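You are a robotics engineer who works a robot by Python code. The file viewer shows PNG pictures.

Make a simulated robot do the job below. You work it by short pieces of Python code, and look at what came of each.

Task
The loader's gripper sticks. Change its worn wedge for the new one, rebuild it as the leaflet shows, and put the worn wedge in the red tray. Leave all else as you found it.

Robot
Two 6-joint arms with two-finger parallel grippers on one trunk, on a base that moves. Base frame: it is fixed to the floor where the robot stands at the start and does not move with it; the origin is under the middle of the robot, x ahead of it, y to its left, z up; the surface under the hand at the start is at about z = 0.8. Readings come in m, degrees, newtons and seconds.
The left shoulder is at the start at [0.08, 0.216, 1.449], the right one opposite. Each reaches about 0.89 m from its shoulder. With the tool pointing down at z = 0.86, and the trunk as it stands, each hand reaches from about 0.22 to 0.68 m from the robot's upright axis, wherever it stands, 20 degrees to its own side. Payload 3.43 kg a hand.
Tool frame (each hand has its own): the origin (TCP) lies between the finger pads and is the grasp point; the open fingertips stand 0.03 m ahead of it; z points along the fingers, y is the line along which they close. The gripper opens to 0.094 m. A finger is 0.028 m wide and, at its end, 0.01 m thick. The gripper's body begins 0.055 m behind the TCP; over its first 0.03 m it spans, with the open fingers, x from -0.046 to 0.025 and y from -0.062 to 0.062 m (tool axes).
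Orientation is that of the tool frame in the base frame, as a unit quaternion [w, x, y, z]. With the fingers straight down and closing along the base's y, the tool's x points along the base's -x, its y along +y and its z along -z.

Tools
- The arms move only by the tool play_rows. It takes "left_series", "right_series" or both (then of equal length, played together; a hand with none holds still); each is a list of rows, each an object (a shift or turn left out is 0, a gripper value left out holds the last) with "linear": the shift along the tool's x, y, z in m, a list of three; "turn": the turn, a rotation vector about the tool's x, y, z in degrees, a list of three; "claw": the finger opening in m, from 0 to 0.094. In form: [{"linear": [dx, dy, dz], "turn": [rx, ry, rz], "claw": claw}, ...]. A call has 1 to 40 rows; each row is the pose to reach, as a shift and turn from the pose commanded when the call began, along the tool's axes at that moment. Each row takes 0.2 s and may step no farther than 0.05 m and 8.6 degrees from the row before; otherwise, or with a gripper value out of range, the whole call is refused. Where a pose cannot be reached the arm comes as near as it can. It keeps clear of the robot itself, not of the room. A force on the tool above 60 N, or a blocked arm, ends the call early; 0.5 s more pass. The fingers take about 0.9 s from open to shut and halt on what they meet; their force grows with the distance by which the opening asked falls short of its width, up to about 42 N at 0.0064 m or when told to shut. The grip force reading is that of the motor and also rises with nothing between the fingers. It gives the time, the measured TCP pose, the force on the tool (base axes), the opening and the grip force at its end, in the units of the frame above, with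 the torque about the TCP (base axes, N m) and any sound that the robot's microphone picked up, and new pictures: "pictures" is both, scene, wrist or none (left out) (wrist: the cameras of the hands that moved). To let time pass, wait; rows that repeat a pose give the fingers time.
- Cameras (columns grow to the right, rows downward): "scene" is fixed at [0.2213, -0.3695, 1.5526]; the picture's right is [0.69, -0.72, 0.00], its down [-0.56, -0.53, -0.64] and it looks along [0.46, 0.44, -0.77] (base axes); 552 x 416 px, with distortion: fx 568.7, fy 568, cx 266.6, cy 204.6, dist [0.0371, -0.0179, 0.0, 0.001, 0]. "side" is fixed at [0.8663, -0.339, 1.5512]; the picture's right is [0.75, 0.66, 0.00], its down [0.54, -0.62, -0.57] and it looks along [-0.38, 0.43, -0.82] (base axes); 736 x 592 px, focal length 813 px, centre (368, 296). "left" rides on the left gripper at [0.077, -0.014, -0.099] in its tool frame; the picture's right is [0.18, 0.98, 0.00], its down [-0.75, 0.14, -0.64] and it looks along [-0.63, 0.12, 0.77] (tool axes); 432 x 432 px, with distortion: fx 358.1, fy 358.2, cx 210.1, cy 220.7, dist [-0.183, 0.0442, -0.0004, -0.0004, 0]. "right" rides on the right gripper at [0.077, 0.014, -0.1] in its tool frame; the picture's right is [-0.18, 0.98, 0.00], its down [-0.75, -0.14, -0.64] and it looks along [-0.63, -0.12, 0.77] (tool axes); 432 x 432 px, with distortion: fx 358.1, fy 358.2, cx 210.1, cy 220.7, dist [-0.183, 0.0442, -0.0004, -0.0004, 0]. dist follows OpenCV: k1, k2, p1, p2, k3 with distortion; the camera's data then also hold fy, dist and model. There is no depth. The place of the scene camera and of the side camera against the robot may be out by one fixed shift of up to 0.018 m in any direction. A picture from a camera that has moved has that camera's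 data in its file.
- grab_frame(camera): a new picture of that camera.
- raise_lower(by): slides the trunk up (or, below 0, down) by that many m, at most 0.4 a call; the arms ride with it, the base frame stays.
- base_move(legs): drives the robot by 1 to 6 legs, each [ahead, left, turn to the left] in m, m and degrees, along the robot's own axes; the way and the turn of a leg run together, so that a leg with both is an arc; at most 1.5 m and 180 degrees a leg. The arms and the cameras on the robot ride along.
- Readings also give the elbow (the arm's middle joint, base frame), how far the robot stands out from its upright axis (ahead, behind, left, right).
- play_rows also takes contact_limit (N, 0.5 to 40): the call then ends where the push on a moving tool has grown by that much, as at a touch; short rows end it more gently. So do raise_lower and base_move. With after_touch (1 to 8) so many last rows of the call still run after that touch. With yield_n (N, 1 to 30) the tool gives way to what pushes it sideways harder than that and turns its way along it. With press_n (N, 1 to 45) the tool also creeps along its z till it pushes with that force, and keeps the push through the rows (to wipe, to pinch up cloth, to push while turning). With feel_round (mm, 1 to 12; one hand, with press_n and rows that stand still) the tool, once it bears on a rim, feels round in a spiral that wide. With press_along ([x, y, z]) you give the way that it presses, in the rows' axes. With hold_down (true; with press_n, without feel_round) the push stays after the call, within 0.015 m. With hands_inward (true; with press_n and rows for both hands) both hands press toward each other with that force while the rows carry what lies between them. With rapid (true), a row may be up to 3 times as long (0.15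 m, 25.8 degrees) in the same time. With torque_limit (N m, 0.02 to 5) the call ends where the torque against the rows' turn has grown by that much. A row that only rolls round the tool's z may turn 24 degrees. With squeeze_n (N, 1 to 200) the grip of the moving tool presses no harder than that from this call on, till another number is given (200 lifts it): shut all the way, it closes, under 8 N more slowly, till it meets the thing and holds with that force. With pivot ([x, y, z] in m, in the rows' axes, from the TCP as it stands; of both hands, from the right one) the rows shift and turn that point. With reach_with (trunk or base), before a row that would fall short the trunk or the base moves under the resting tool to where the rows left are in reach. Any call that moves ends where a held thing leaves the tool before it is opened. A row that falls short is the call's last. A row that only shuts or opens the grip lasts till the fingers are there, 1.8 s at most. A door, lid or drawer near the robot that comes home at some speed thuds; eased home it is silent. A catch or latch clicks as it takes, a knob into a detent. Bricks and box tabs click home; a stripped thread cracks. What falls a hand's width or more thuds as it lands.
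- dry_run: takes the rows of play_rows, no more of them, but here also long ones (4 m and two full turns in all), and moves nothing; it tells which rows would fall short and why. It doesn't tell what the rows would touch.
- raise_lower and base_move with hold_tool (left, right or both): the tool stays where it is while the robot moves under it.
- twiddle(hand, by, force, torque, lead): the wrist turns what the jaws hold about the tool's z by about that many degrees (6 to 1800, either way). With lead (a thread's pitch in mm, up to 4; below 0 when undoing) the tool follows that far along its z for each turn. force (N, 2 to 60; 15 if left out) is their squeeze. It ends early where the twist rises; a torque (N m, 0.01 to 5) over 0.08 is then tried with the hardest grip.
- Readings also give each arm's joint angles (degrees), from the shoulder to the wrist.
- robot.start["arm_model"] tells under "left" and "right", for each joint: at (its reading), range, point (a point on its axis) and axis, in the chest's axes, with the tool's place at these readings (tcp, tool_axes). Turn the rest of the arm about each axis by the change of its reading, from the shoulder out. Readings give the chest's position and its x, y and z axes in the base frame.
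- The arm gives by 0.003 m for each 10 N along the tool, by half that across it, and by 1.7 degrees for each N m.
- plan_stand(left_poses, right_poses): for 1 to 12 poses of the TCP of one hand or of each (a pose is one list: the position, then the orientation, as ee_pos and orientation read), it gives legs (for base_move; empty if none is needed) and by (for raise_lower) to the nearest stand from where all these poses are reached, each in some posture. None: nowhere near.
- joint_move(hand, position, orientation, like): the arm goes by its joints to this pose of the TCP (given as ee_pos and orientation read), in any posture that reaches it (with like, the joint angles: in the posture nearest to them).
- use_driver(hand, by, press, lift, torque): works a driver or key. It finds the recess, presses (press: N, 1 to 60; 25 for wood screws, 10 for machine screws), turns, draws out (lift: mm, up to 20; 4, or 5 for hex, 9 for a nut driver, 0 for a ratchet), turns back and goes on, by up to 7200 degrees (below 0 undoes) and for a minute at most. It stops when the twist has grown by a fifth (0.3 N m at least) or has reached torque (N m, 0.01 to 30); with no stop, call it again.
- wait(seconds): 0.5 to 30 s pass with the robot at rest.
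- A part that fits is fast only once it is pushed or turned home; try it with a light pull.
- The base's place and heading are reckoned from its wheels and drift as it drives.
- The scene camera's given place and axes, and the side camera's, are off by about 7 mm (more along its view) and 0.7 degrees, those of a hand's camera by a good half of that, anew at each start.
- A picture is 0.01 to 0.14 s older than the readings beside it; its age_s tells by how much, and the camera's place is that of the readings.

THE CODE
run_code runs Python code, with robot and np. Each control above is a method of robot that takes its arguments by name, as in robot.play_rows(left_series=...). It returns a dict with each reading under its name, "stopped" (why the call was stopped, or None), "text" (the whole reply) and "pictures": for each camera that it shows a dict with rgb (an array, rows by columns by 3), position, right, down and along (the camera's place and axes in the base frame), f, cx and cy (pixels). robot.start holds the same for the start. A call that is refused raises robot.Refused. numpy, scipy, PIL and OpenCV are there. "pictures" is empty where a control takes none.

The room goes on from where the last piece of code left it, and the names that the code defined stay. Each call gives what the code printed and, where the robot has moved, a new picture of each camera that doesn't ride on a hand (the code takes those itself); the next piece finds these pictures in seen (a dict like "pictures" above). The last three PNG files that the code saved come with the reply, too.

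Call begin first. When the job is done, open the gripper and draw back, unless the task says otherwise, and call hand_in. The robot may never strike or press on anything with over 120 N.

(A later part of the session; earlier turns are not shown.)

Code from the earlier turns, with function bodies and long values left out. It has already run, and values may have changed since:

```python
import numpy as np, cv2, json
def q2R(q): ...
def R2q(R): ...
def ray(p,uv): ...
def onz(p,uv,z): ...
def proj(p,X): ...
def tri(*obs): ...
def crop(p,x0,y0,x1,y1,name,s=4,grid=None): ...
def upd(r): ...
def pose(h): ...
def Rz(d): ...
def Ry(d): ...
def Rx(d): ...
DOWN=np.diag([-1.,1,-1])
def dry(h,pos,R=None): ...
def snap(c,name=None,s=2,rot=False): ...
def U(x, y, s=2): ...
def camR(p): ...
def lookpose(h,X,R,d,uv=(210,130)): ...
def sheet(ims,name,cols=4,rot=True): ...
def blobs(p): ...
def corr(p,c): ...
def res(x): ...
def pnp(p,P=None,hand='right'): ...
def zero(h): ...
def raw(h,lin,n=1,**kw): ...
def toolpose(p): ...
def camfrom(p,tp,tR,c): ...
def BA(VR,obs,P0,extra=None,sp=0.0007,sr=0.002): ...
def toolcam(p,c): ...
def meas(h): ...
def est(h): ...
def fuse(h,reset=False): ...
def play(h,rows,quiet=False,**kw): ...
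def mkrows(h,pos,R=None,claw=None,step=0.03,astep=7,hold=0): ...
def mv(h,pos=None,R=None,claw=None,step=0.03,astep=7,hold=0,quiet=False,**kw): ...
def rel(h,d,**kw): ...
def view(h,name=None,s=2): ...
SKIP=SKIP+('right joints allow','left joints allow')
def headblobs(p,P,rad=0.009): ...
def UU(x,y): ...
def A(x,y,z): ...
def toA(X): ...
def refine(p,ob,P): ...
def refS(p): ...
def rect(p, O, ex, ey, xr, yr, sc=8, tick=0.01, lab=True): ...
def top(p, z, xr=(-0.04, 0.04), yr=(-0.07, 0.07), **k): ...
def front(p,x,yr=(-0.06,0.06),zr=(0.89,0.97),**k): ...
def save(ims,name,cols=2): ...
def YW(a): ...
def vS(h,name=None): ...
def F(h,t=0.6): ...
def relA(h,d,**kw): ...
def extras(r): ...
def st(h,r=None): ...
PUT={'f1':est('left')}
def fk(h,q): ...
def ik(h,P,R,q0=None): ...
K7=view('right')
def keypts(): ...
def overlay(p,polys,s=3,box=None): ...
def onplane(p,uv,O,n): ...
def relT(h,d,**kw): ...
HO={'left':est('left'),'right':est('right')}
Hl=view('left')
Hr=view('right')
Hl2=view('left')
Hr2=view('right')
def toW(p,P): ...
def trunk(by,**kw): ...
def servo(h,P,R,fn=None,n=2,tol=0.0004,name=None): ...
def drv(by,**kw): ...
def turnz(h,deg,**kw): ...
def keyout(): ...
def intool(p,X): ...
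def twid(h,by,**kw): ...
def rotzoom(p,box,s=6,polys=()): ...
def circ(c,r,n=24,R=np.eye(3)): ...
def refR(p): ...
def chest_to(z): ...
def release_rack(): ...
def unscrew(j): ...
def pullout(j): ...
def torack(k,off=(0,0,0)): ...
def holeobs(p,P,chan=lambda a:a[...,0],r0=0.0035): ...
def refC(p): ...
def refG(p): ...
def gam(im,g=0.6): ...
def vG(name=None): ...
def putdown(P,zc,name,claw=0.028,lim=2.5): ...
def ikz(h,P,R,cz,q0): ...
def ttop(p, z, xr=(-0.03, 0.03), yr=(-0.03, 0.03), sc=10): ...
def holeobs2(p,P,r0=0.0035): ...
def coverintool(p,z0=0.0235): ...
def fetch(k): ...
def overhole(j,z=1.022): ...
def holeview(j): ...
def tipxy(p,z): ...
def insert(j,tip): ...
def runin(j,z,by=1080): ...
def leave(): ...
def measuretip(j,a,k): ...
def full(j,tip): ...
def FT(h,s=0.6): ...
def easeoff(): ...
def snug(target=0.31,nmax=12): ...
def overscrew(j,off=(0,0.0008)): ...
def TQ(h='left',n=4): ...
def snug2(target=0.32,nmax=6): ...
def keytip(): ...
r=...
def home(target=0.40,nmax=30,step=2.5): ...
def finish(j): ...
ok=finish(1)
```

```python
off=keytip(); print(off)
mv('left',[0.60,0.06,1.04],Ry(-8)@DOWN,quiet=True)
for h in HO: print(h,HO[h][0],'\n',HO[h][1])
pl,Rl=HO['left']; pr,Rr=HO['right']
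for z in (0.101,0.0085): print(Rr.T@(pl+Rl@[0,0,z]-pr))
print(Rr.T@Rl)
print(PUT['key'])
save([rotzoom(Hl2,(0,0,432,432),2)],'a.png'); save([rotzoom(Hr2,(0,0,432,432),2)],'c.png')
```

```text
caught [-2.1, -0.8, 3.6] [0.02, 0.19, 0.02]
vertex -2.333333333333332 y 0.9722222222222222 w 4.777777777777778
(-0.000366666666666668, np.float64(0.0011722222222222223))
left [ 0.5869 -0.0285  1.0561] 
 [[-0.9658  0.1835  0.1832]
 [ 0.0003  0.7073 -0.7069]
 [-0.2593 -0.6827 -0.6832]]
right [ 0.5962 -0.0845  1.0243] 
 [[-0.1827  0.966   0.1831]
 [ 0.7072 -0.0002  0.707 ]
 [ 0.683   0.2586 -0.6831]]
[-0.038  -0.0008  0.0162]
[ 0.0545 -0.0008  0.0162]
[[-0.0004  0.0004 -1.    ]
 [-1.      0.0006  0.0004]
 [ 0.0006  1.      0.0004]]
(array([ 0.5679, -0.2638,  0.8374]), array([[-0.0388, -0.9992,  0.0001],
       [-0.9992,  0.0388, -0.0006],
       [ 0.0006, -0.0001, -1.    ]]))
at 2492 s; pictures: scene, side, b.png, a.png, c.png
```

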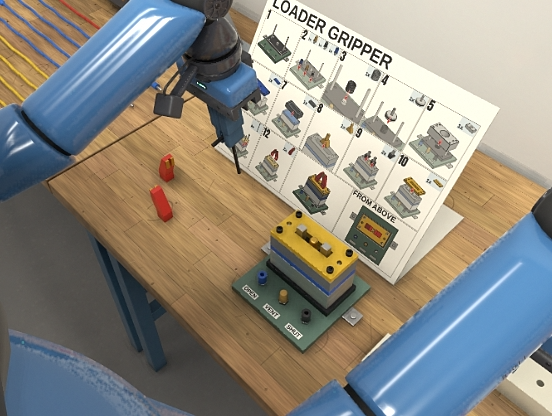

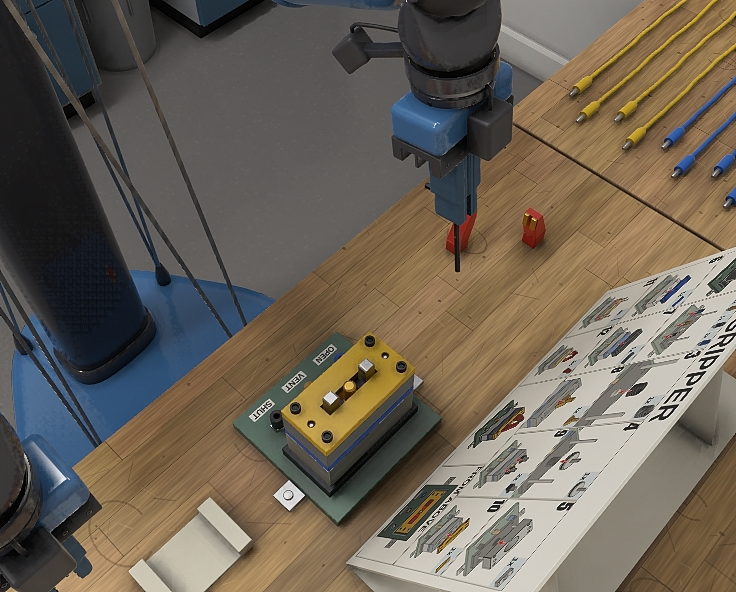

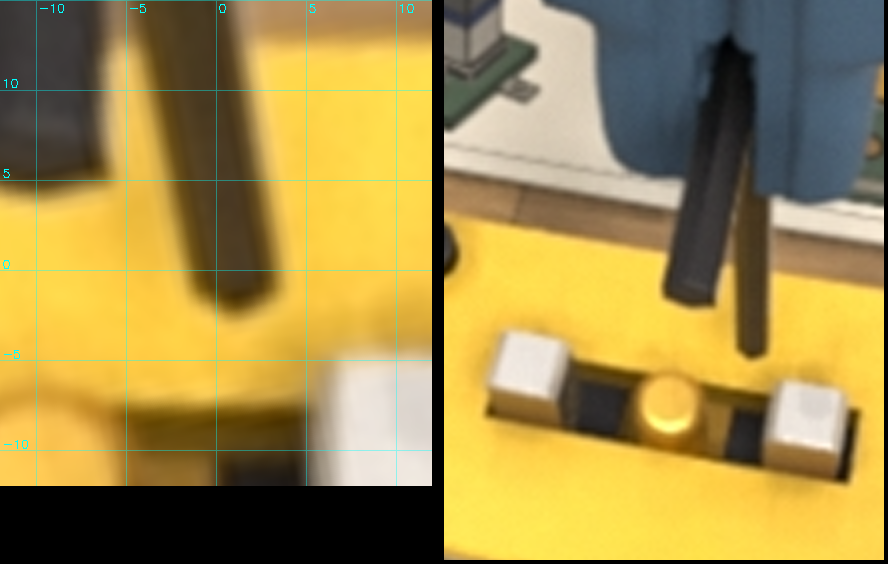

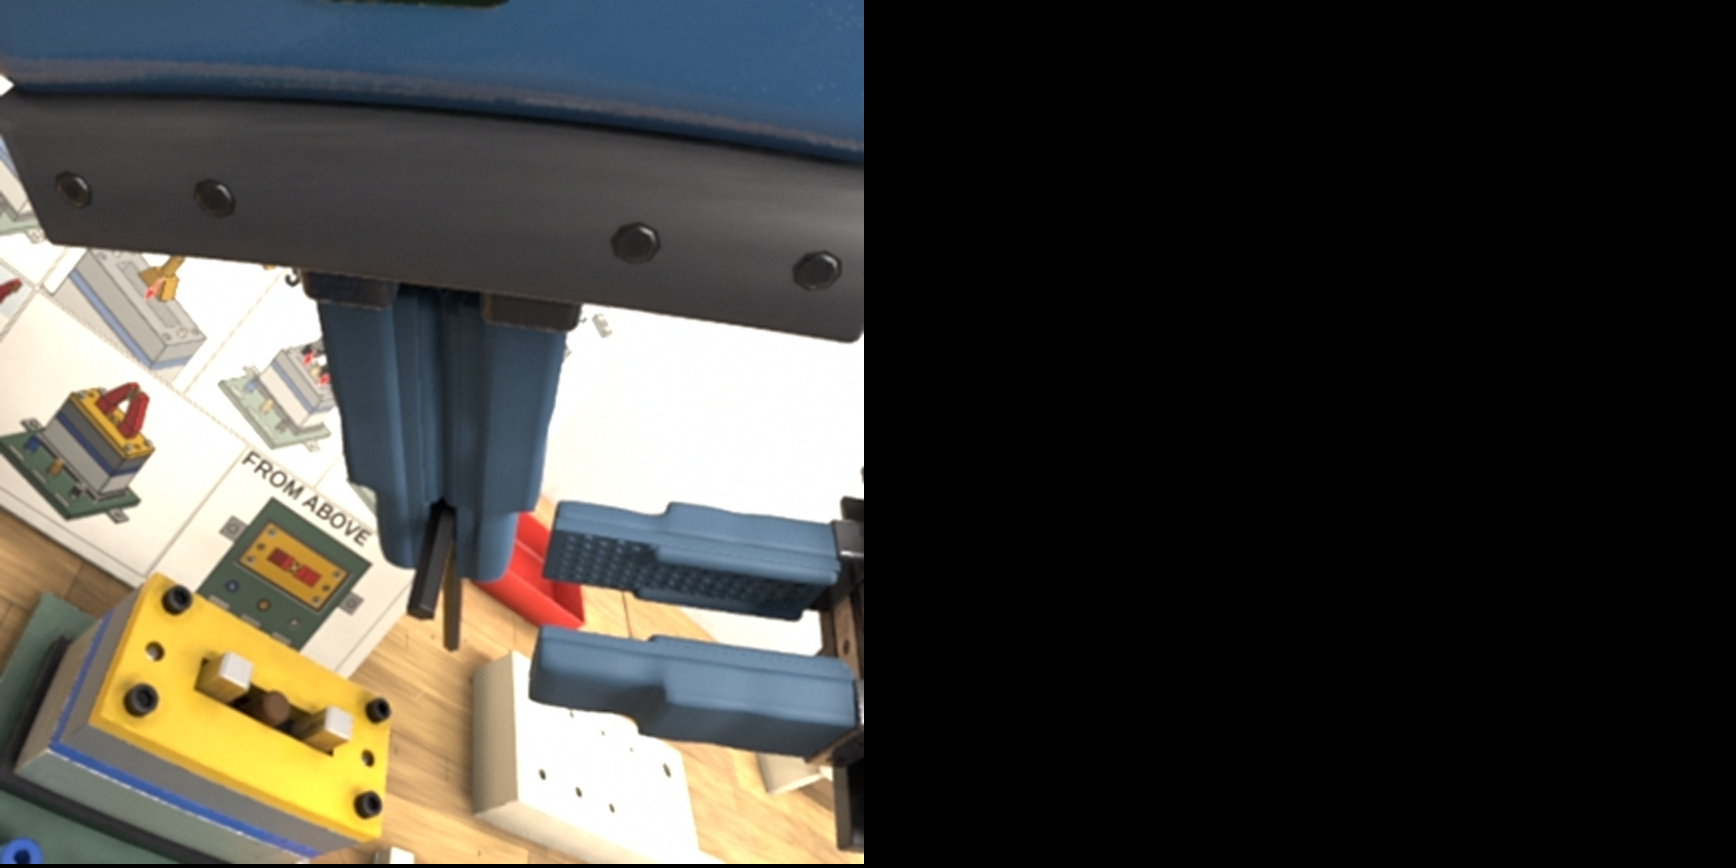

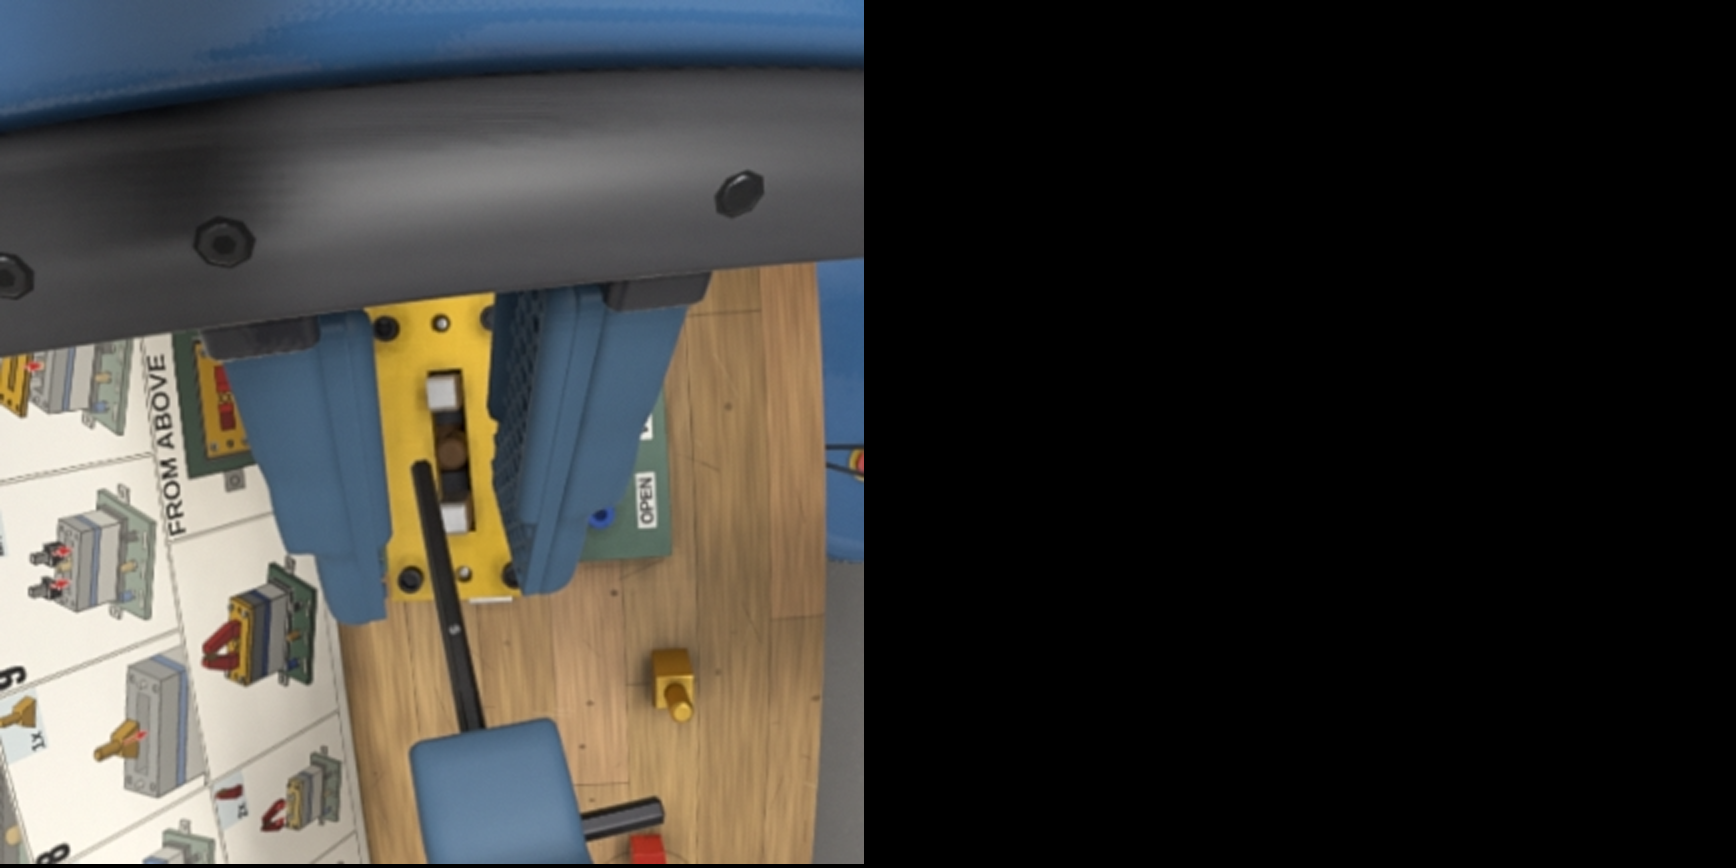

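```python
RL_=HO['left'][1]; RR_=HO['right'][1]
PL=HO['left'][0]-0.0075*RL_[:,2]
mv('left',[0.59,0.08,1.08],Ry(-15)@Rx(-25)@DOWN,quiet=True)
chest_to(1.448)
mv('left',PL+[0,0.03,0.01],RL_,quiet=True)
mv('left',PL,RL_,step=0.015)
mv('right',[0.58,-0.29,1.0],YW(0),claw=0.025,quiet=True)
mv('right',[0.58,-0.25,1.02],Ry(-8)@Rx(15)@Rz(-90)@DOWN)
mv('right',HO['right'][0]-0.085*RR_[:,2],RR_)
mv('right',HO['right'][0]-0.035*RR_[:,2],RR_,step=0.015,contact_limit=4)
hl=view('left','a.png'); hr=view('right','c.png')
```

```text
[] [-0.779, 0.061] [0.0899, -0.0731, 1.4504]
left p [ 0.5849 -0.0224  1.0609] est [ 0.5854 -0.0231  1.0611] ypr [  0.1 -15.1 -44.7] F [-0.2, -0.3, -0.2] T [0.03, -0.01, 0.01] w 0.0041 gf 41.7 stop 
right p [ 0.5812 -0.2907  0.9967] est [ 0.5812 -0.2907  0.9967] ypr [-2.1 -0.2  0.3] F [0.0, 0.0, 0.0] T [0.01, -0.04, 0.01] w 0.0249 gf 0.0 stop 
  >> ['right hand out of reach, approached as far as the arm can: row 1 (row 1: joint 5 at its end (1 is at the shoulder); short by 0.005 m and 7.0 degrees)']
right p [ 0.5814 -0.2894  0.9978] est [ 0.5814 -0.2894  0.9978] ypr [-3.   0.   0.8] F [0.0, 0.3, -0.2] T [0.02, -0.02, 0.01] w 0.0249 gf 0.0 stop 
  >> ['right hand out of reach, approached as far as the arm can: row 1 (row 1: joint 5 at its end (1 is at the shoulder); short by 0.011 m and 5.0 degrees)']
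right p [ 0.5827 -0.2857  0.9958] est [ 0.5827 -0.2857  0.9958] ypr [-4.   0.   1.4] F [0.3, -0.2, -0.5] T [-0.02, -0.02, -0.02] w 0.0249 gf 0.0 stop 
  >> ['right hand out of reach, approached as far as the arm can: row 1 (row 1: joint 5 at its end (1 is at the shoulder); short by 0.012 m and 6.0 degrees)']
at 2501 s; pictures: scene, side, a.png, c.png
```

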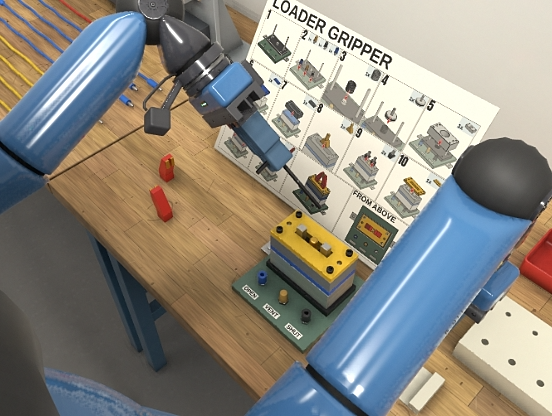

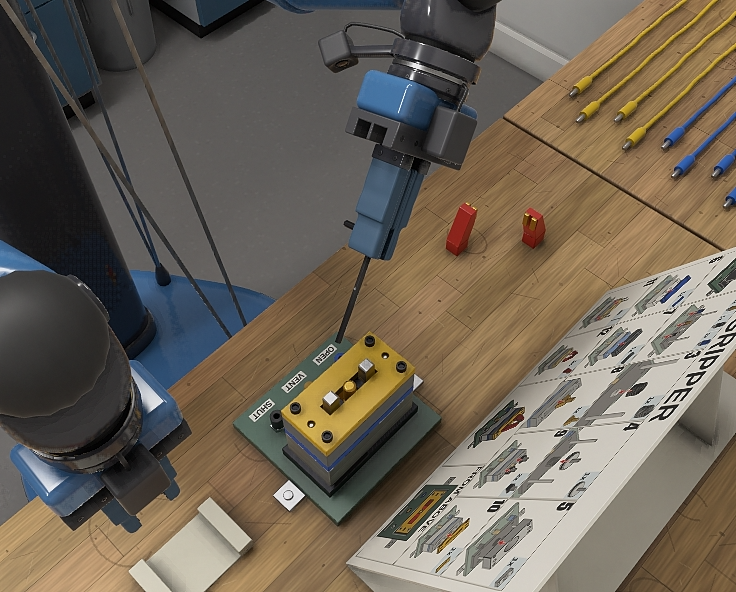

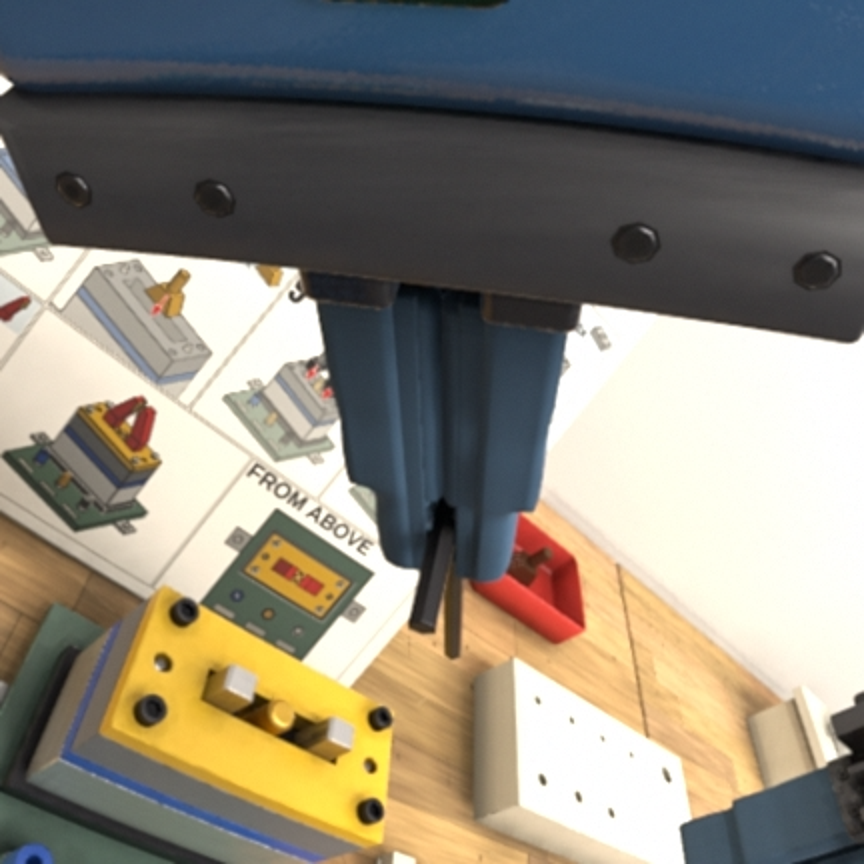

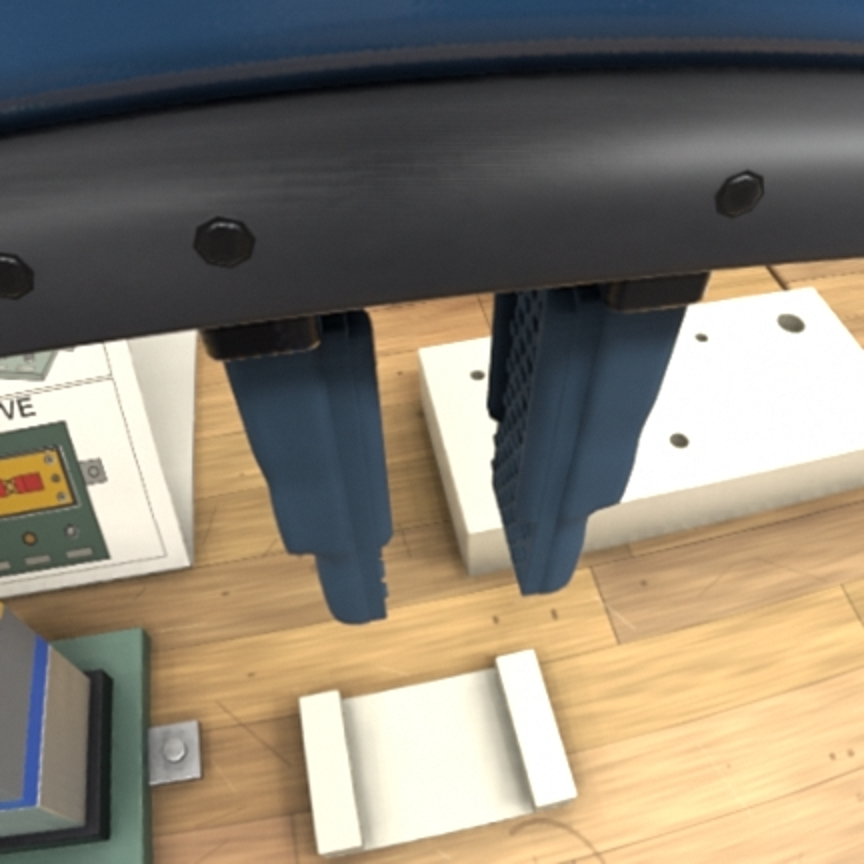

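```python
mv('right',[0.60,-0.29,0.96],Ry(-8)@YW(0))
R1=Ry(-15)@Rx(15)@Rz(-90)@DOWN
r=dry('right',[0.60,-0.26,0.98],R1)
```

```text
right p [ 0.5987 -0.2911  0.9592] est [ 0.5994 -0.2905  0.9596] ypr [-2.5 -8.   0.2] F [0.5, -0.3, 0.1] T [-0.01, 0.05, 0.01] w 0.0249 gf 0.1 stop 
every row is in reach
at 2502 s; pictures: scene, side
```

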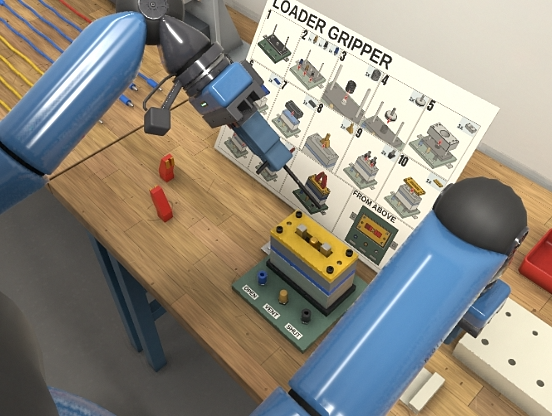

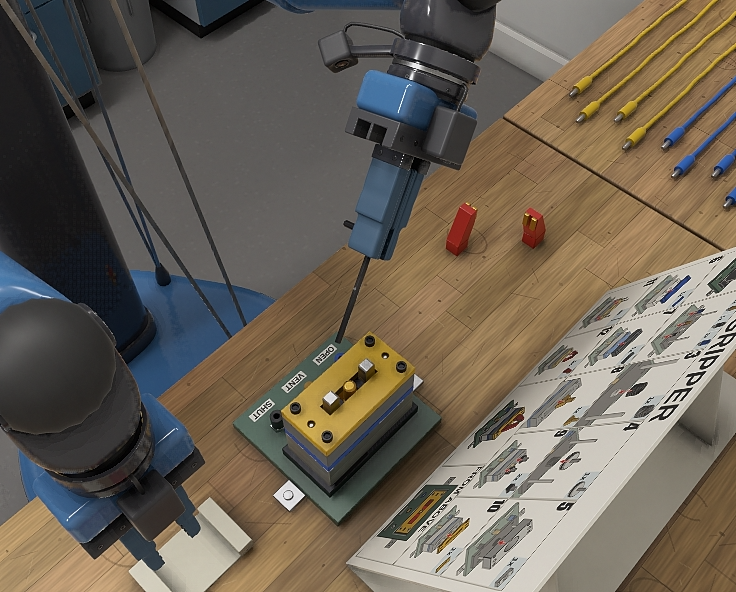

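```python
mv('right',[0.60,-0.26,0.98],R1)
r=dry('right',HO['right'][0]-0.085*RR_[:,2],RR_)
if 'every row' in r['text']:
    mv('right',HO['right'][0]-0.085*RR_[:,2],RR_)
    mv('right',HO['right'][0]-0.035*RR_[:,2],RR_,step=0.015,contact_limit=4)
    hl=view('left','a.png'); hr=view('right','c.png')
```

```text
right p [ 0.6006 -0.2601  0.9788] est [ 0.6002 -0.26    0.9796] ypr [-85.9  14.6  15.9] F [-0.3, -0.1, 0.2] T [0.0, -0.01, 0.01] w 0.0249 gf 0.0 stop 
every row is in reach
right p [ 0.5788 -0.1452  1.0826] est [ 0.5802 -0.1448  1.0824] ypr [-75.7  43.3  20.8] F [0.7, 0.3, -0.3] T [0.02, 0.04, -0.01] w 0.0249 gf 0.0 stop 
right p [ 0.5892 -0.1101  1.0487] est [ 0.5897 -0.1095  1.0483] ypr [-75.6  43.3  20.8] F [-0.3, 0.3, 0.3] T [0.03, 0.0, 0.01] w 0.0249 gf 0.0 stop
at 2510 s; pictures: scene, side, a.png, c.png
```

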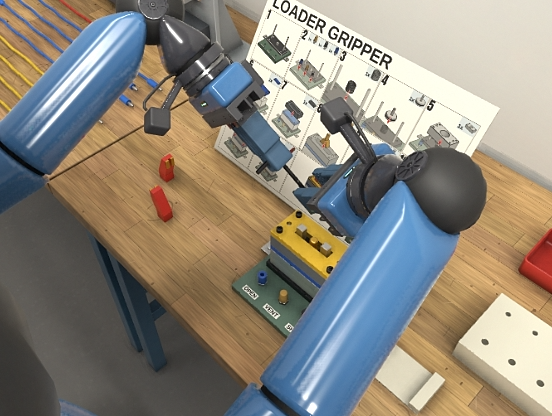

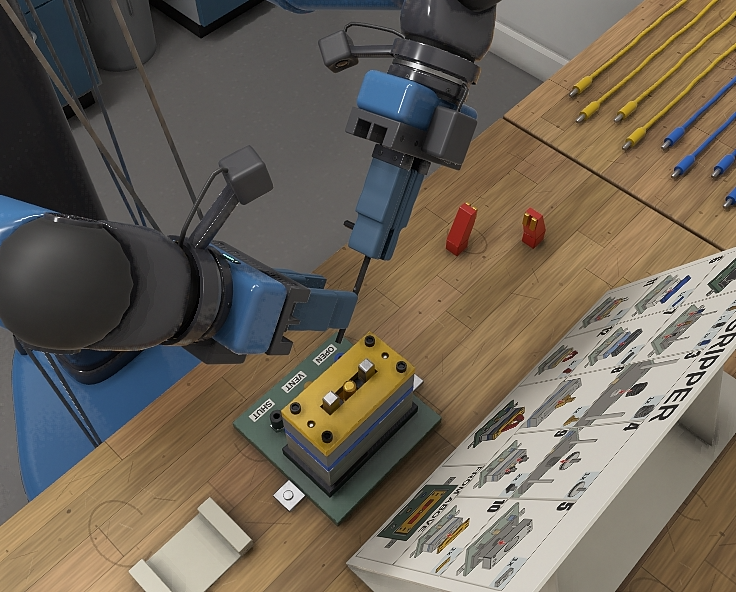

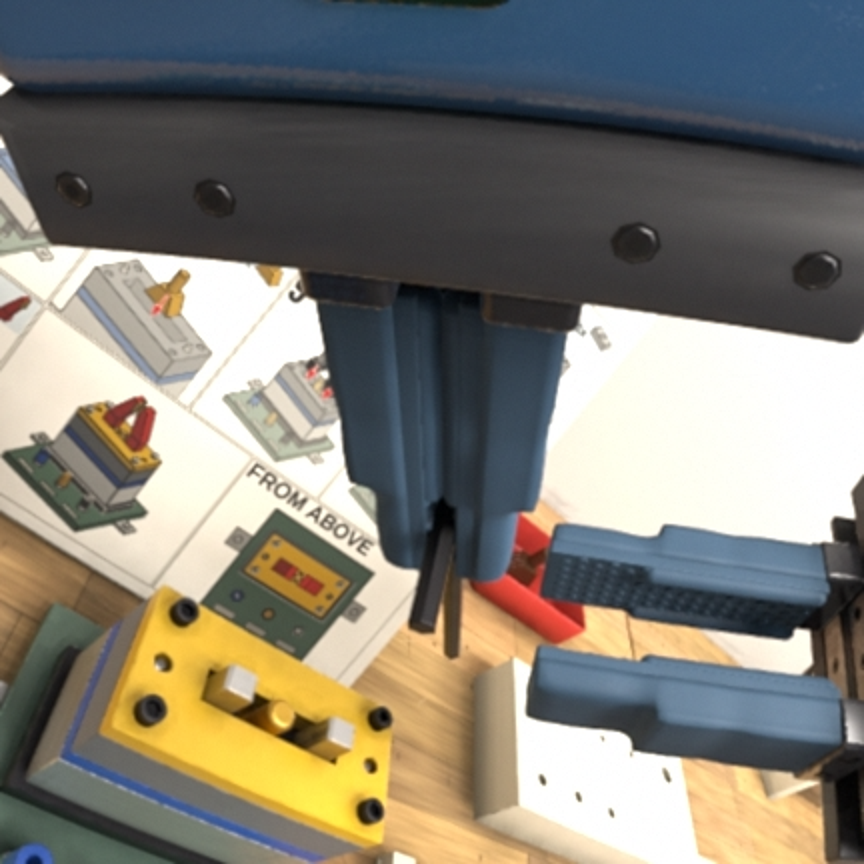

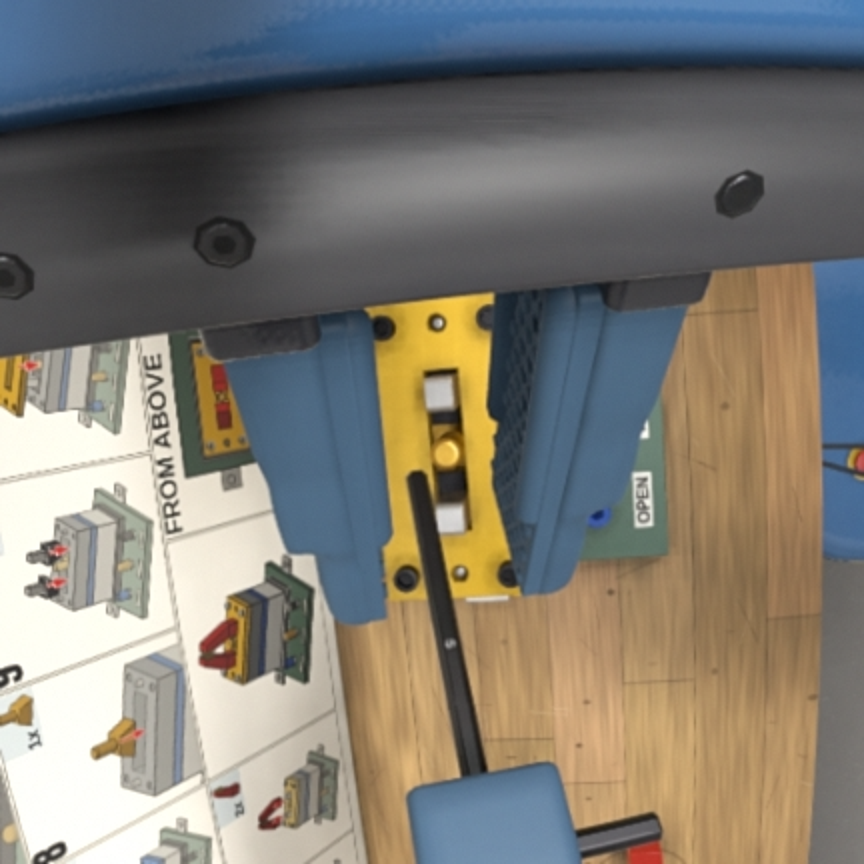

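```python
P=HO['right'][0]+RR_@np.array([0.002,0.0008,0.0])
r=mv('right',P,RR_,step=0.005,contact_limit=3)
hr=view('right'); hl=view('left')
save([rotzoom(Hr,(130,150,330,432),3),rotzoom(hr,(130,150,330,432),3)],'a.png')
save([ttop(Hr,0.0205,xr=(-0.065,0.05),yr=(-0.03,0.035),sc=7),ttop(hr,0.0205,xr=(-0.065,0.05),yr=(-0.03,0.035),sc=7)],'b.png')
save([rotzoom(Hl,(150,200,350,432),3),rotzoom(hl,(150,200,350,432),3)],'c.png')
```

```text
right p [ 0.5967 -0.0834  1.026 ] est [ 0.5966 -0.0832  1.0259] ypr [-75.6  43.4  20.7] F [0.2, 0.3, 0.1] T [0.02, -0.01, 0.0] w 0.0249 gf 0.0 stop
at 2513 s; pictures: scene, side, a.png, b.png, c.png
```

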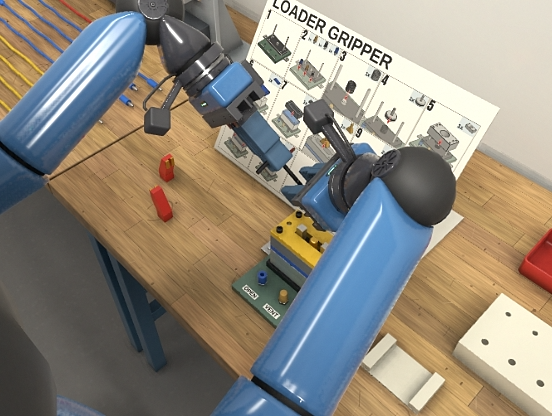

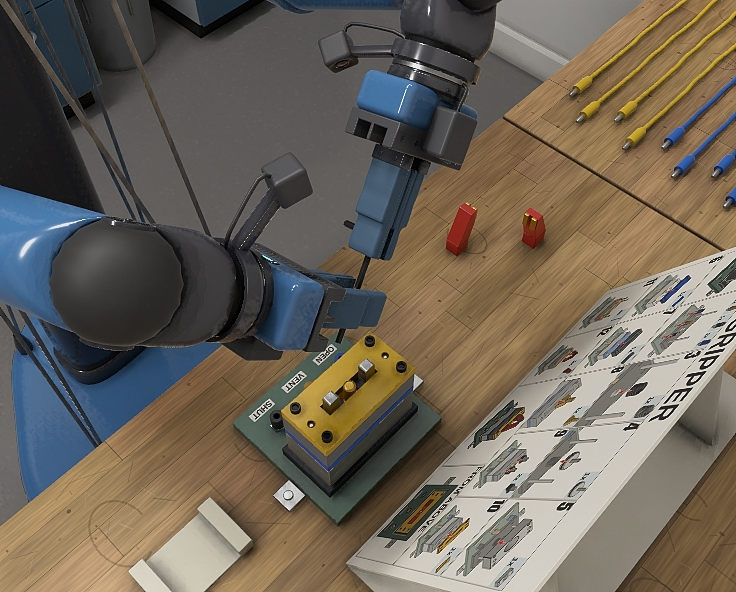

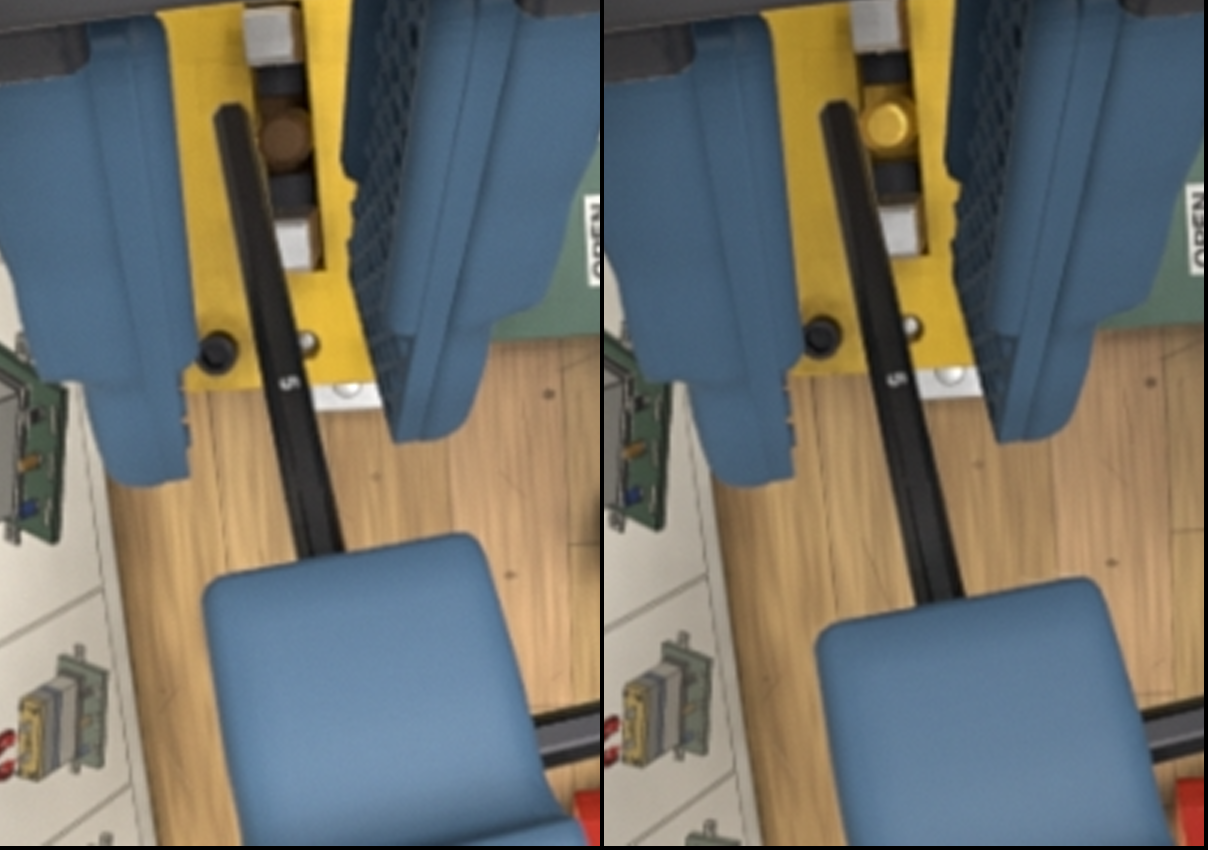

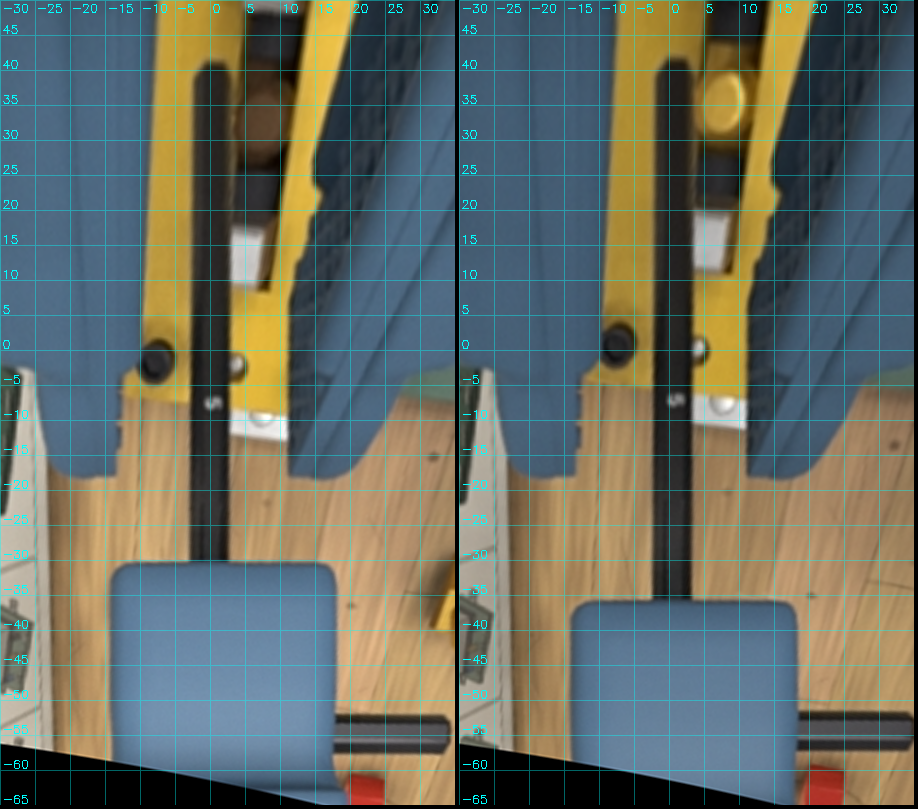

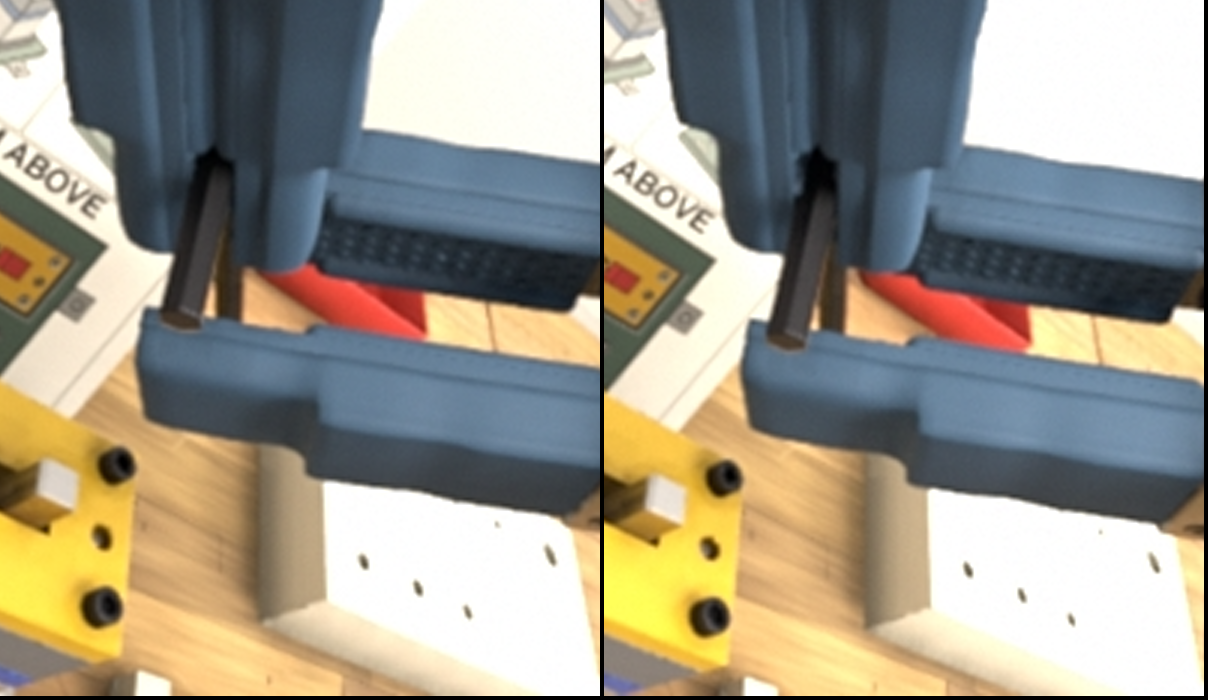

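```python
relT('right',(0,-0.0004,-0.004),step=0.002,quiet=True)
r=mv('right',claw=0.0,hold=2,squeeze_n=30)
print(F('right'),F('left'))
hr=view('right')
save([ttop(hr,0.0205,xr=(-0.065,0.05),yr=(-0.03,0.035),sc=7),rotzoom(hr,(130,150,330,432),3)],'b.png')
```

```text
right p [ 0.5944 -0.0865  1.0292] est [ 0.5955 -0.086   1.0286] ypr [-75.3  43.3  20.7] F [-0.52, -0.23, 0.67] T [0.03, -0.04, 0.05] w 0.0046 gf 26.3 stop 
[-1.86 -1.37  1.38] [ 2.27  0.96 -1.92]
at 2518 s; pictures: scene, side, b.png
```

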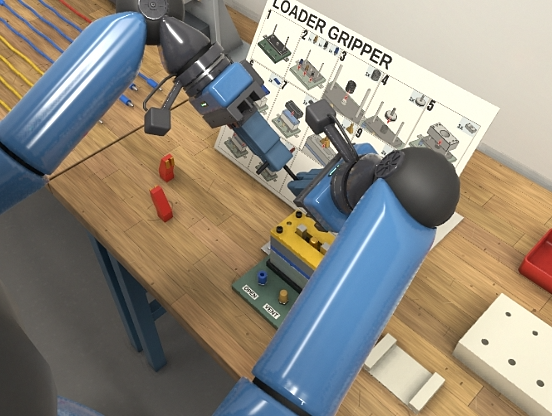

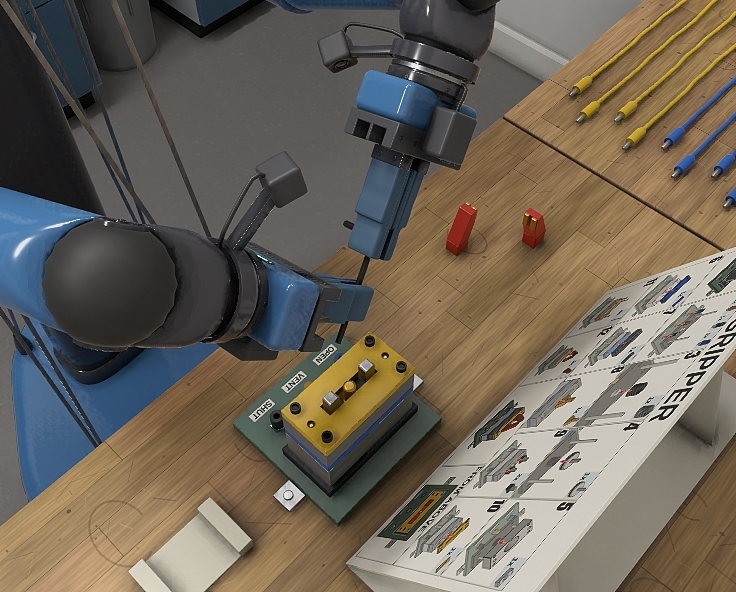

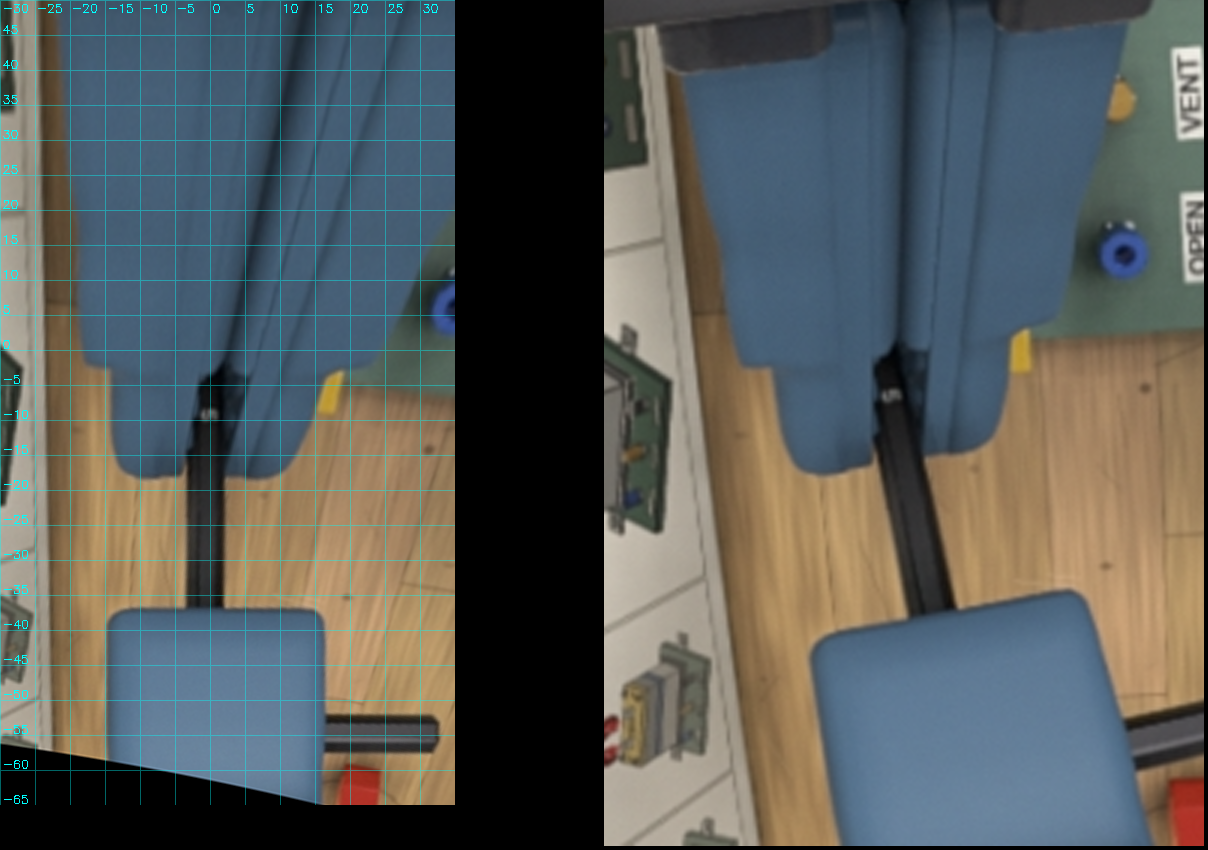

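```python
mv('left',claw=0.025,hold=2)
r=relT('left',(0,0,-0.05),step=0.006,contact_limit=4)
mv('left',[0.58,0.12,1.05],Ry(-15)@Rx(-20)@DOWN)
hr=view('right')
ims=[]
for n in ['K5','K6','K7']:
    ims.append(ttop(globals()[n],0.0205,xr=(-0.065,0.02),yr=(-0.02,0.04),sc=7))
ims.append(ttop(hr,0.0205,xr=(-0.065,0.02),yr=(-0.02,0.04),sc=7))
save(ims,'b.png')
for n in ['K1','K2','K3','K4','K5','K6','K7']: print(n,globals()[n]['hand'],globals()[n]['tp'])
```

```text
left p [ 0.5859 -0.0225  1.0609] est [ 0.5855 -0.023   1.0611] ypr [ -0.3 -14.7 -45. ] F [0.24, 0.3, -0.63] T [0.01, 0.02, -0.02] w 0.0254 gf 0.1 stop 
left p [0.5786 0.0135 1.0947] est [0.5767 0.0125 1.0952] ypr [ -0.3 -14.7 -45. ] F [-0.3, -1.0, -0.5] T [0.02, 0.02, 0.01] w 0.0254 gf 0.1 stop 
left p [0.5796 0.1207 1.0501] est [0.5799 0.1201 1.05  ] ypr [  0.1 -15.  -20.1] F [0.2, 1.0, 0.2] T [0.0, 0.0, 0.01] w 0.0254 gf 0.0 stop 
K1 right [ 0.5707 -0.2807  0.9006]
K2 right [ 0.5702 -0.2704  0.8895]
K3 right [ 0.5705 -0.3001  0.8894]
K4 right [ 0.5685 -0.2641  0.9008]
K5 right [ 0.5683 -0.2634  0.8371]
K6 right [ 0.5683 -0.2641  0.8366]
K7 right [ 0.5675 -0.2645  0.8669]
at 2523 s; pictures: scene, side, b.png
```

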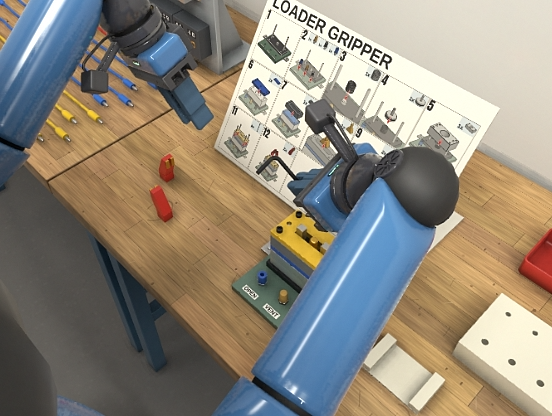

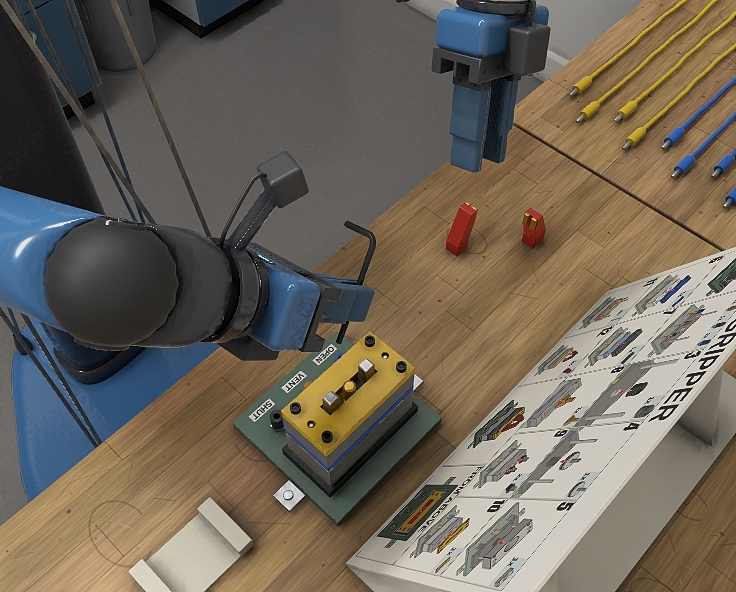

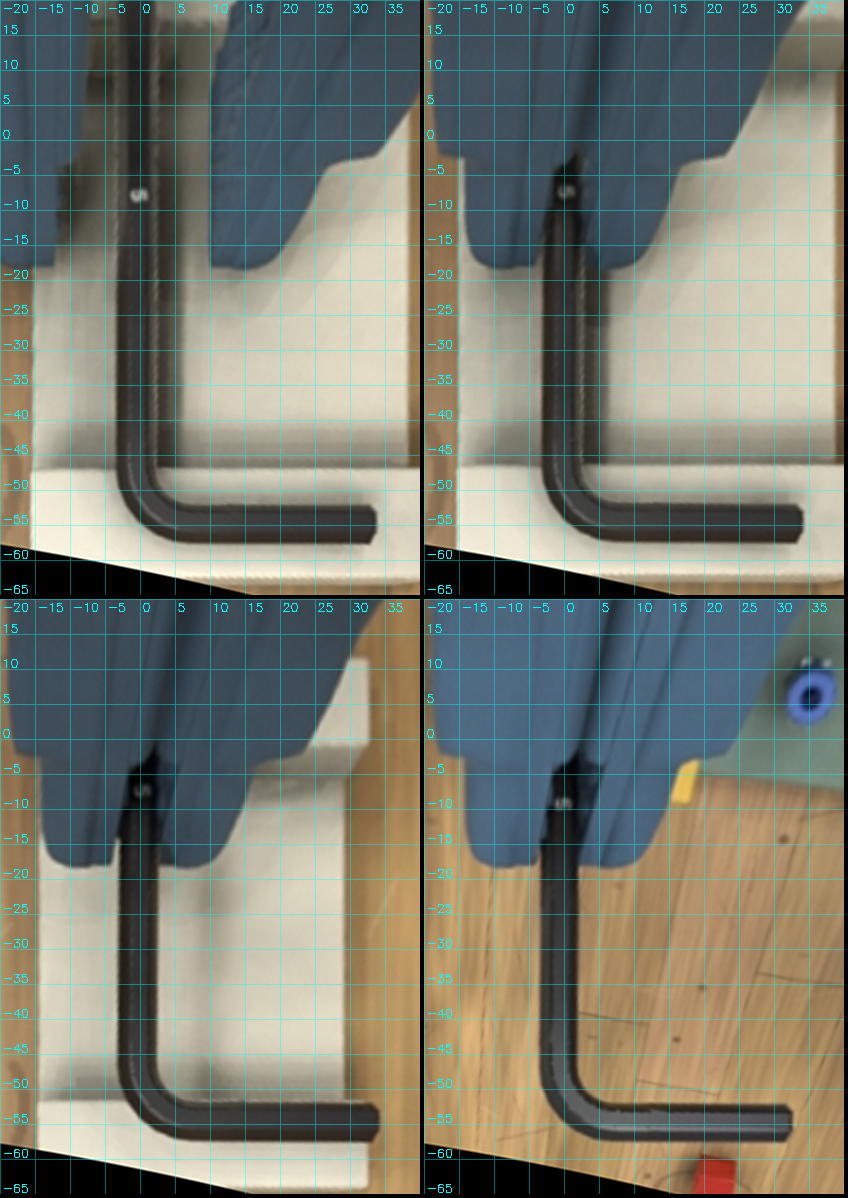

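```python
for P,R in [(HO['right'][0]-0.085*RR_[:,2],RR_),([0.60,-0.26,0.98],R1),([0.59,-0.28,0.95],Ry(-8)@YW(0)),([0.568,-0.264,0.92],YW(90)),([0.5679,-0.2638,0.867],PUT['key'][1])]:
    r=mv('right',P,R,quiet=True)
    assert not r['stopped'] and np.linalg.norm(pose('right')[0]-P)<0.005
st('right')
hr=view('right')
save([rotzoom(K7,(100,180,380,432),2),rotzoom(hr,(100,180,380,432),2)],'b.png')
```

```text
right p [ 0.5687 -0.2616  0.8671] est [ 0.568  -0.2635  0.867 ] ypr [87.7  0.2 -0.2] F [0.3, -1.2, -0.7] T [0.03, 0.03, 0.01] w 0.0046 gf 26.3 stop
at 2533 s; pictures: scene, side, b.png
```

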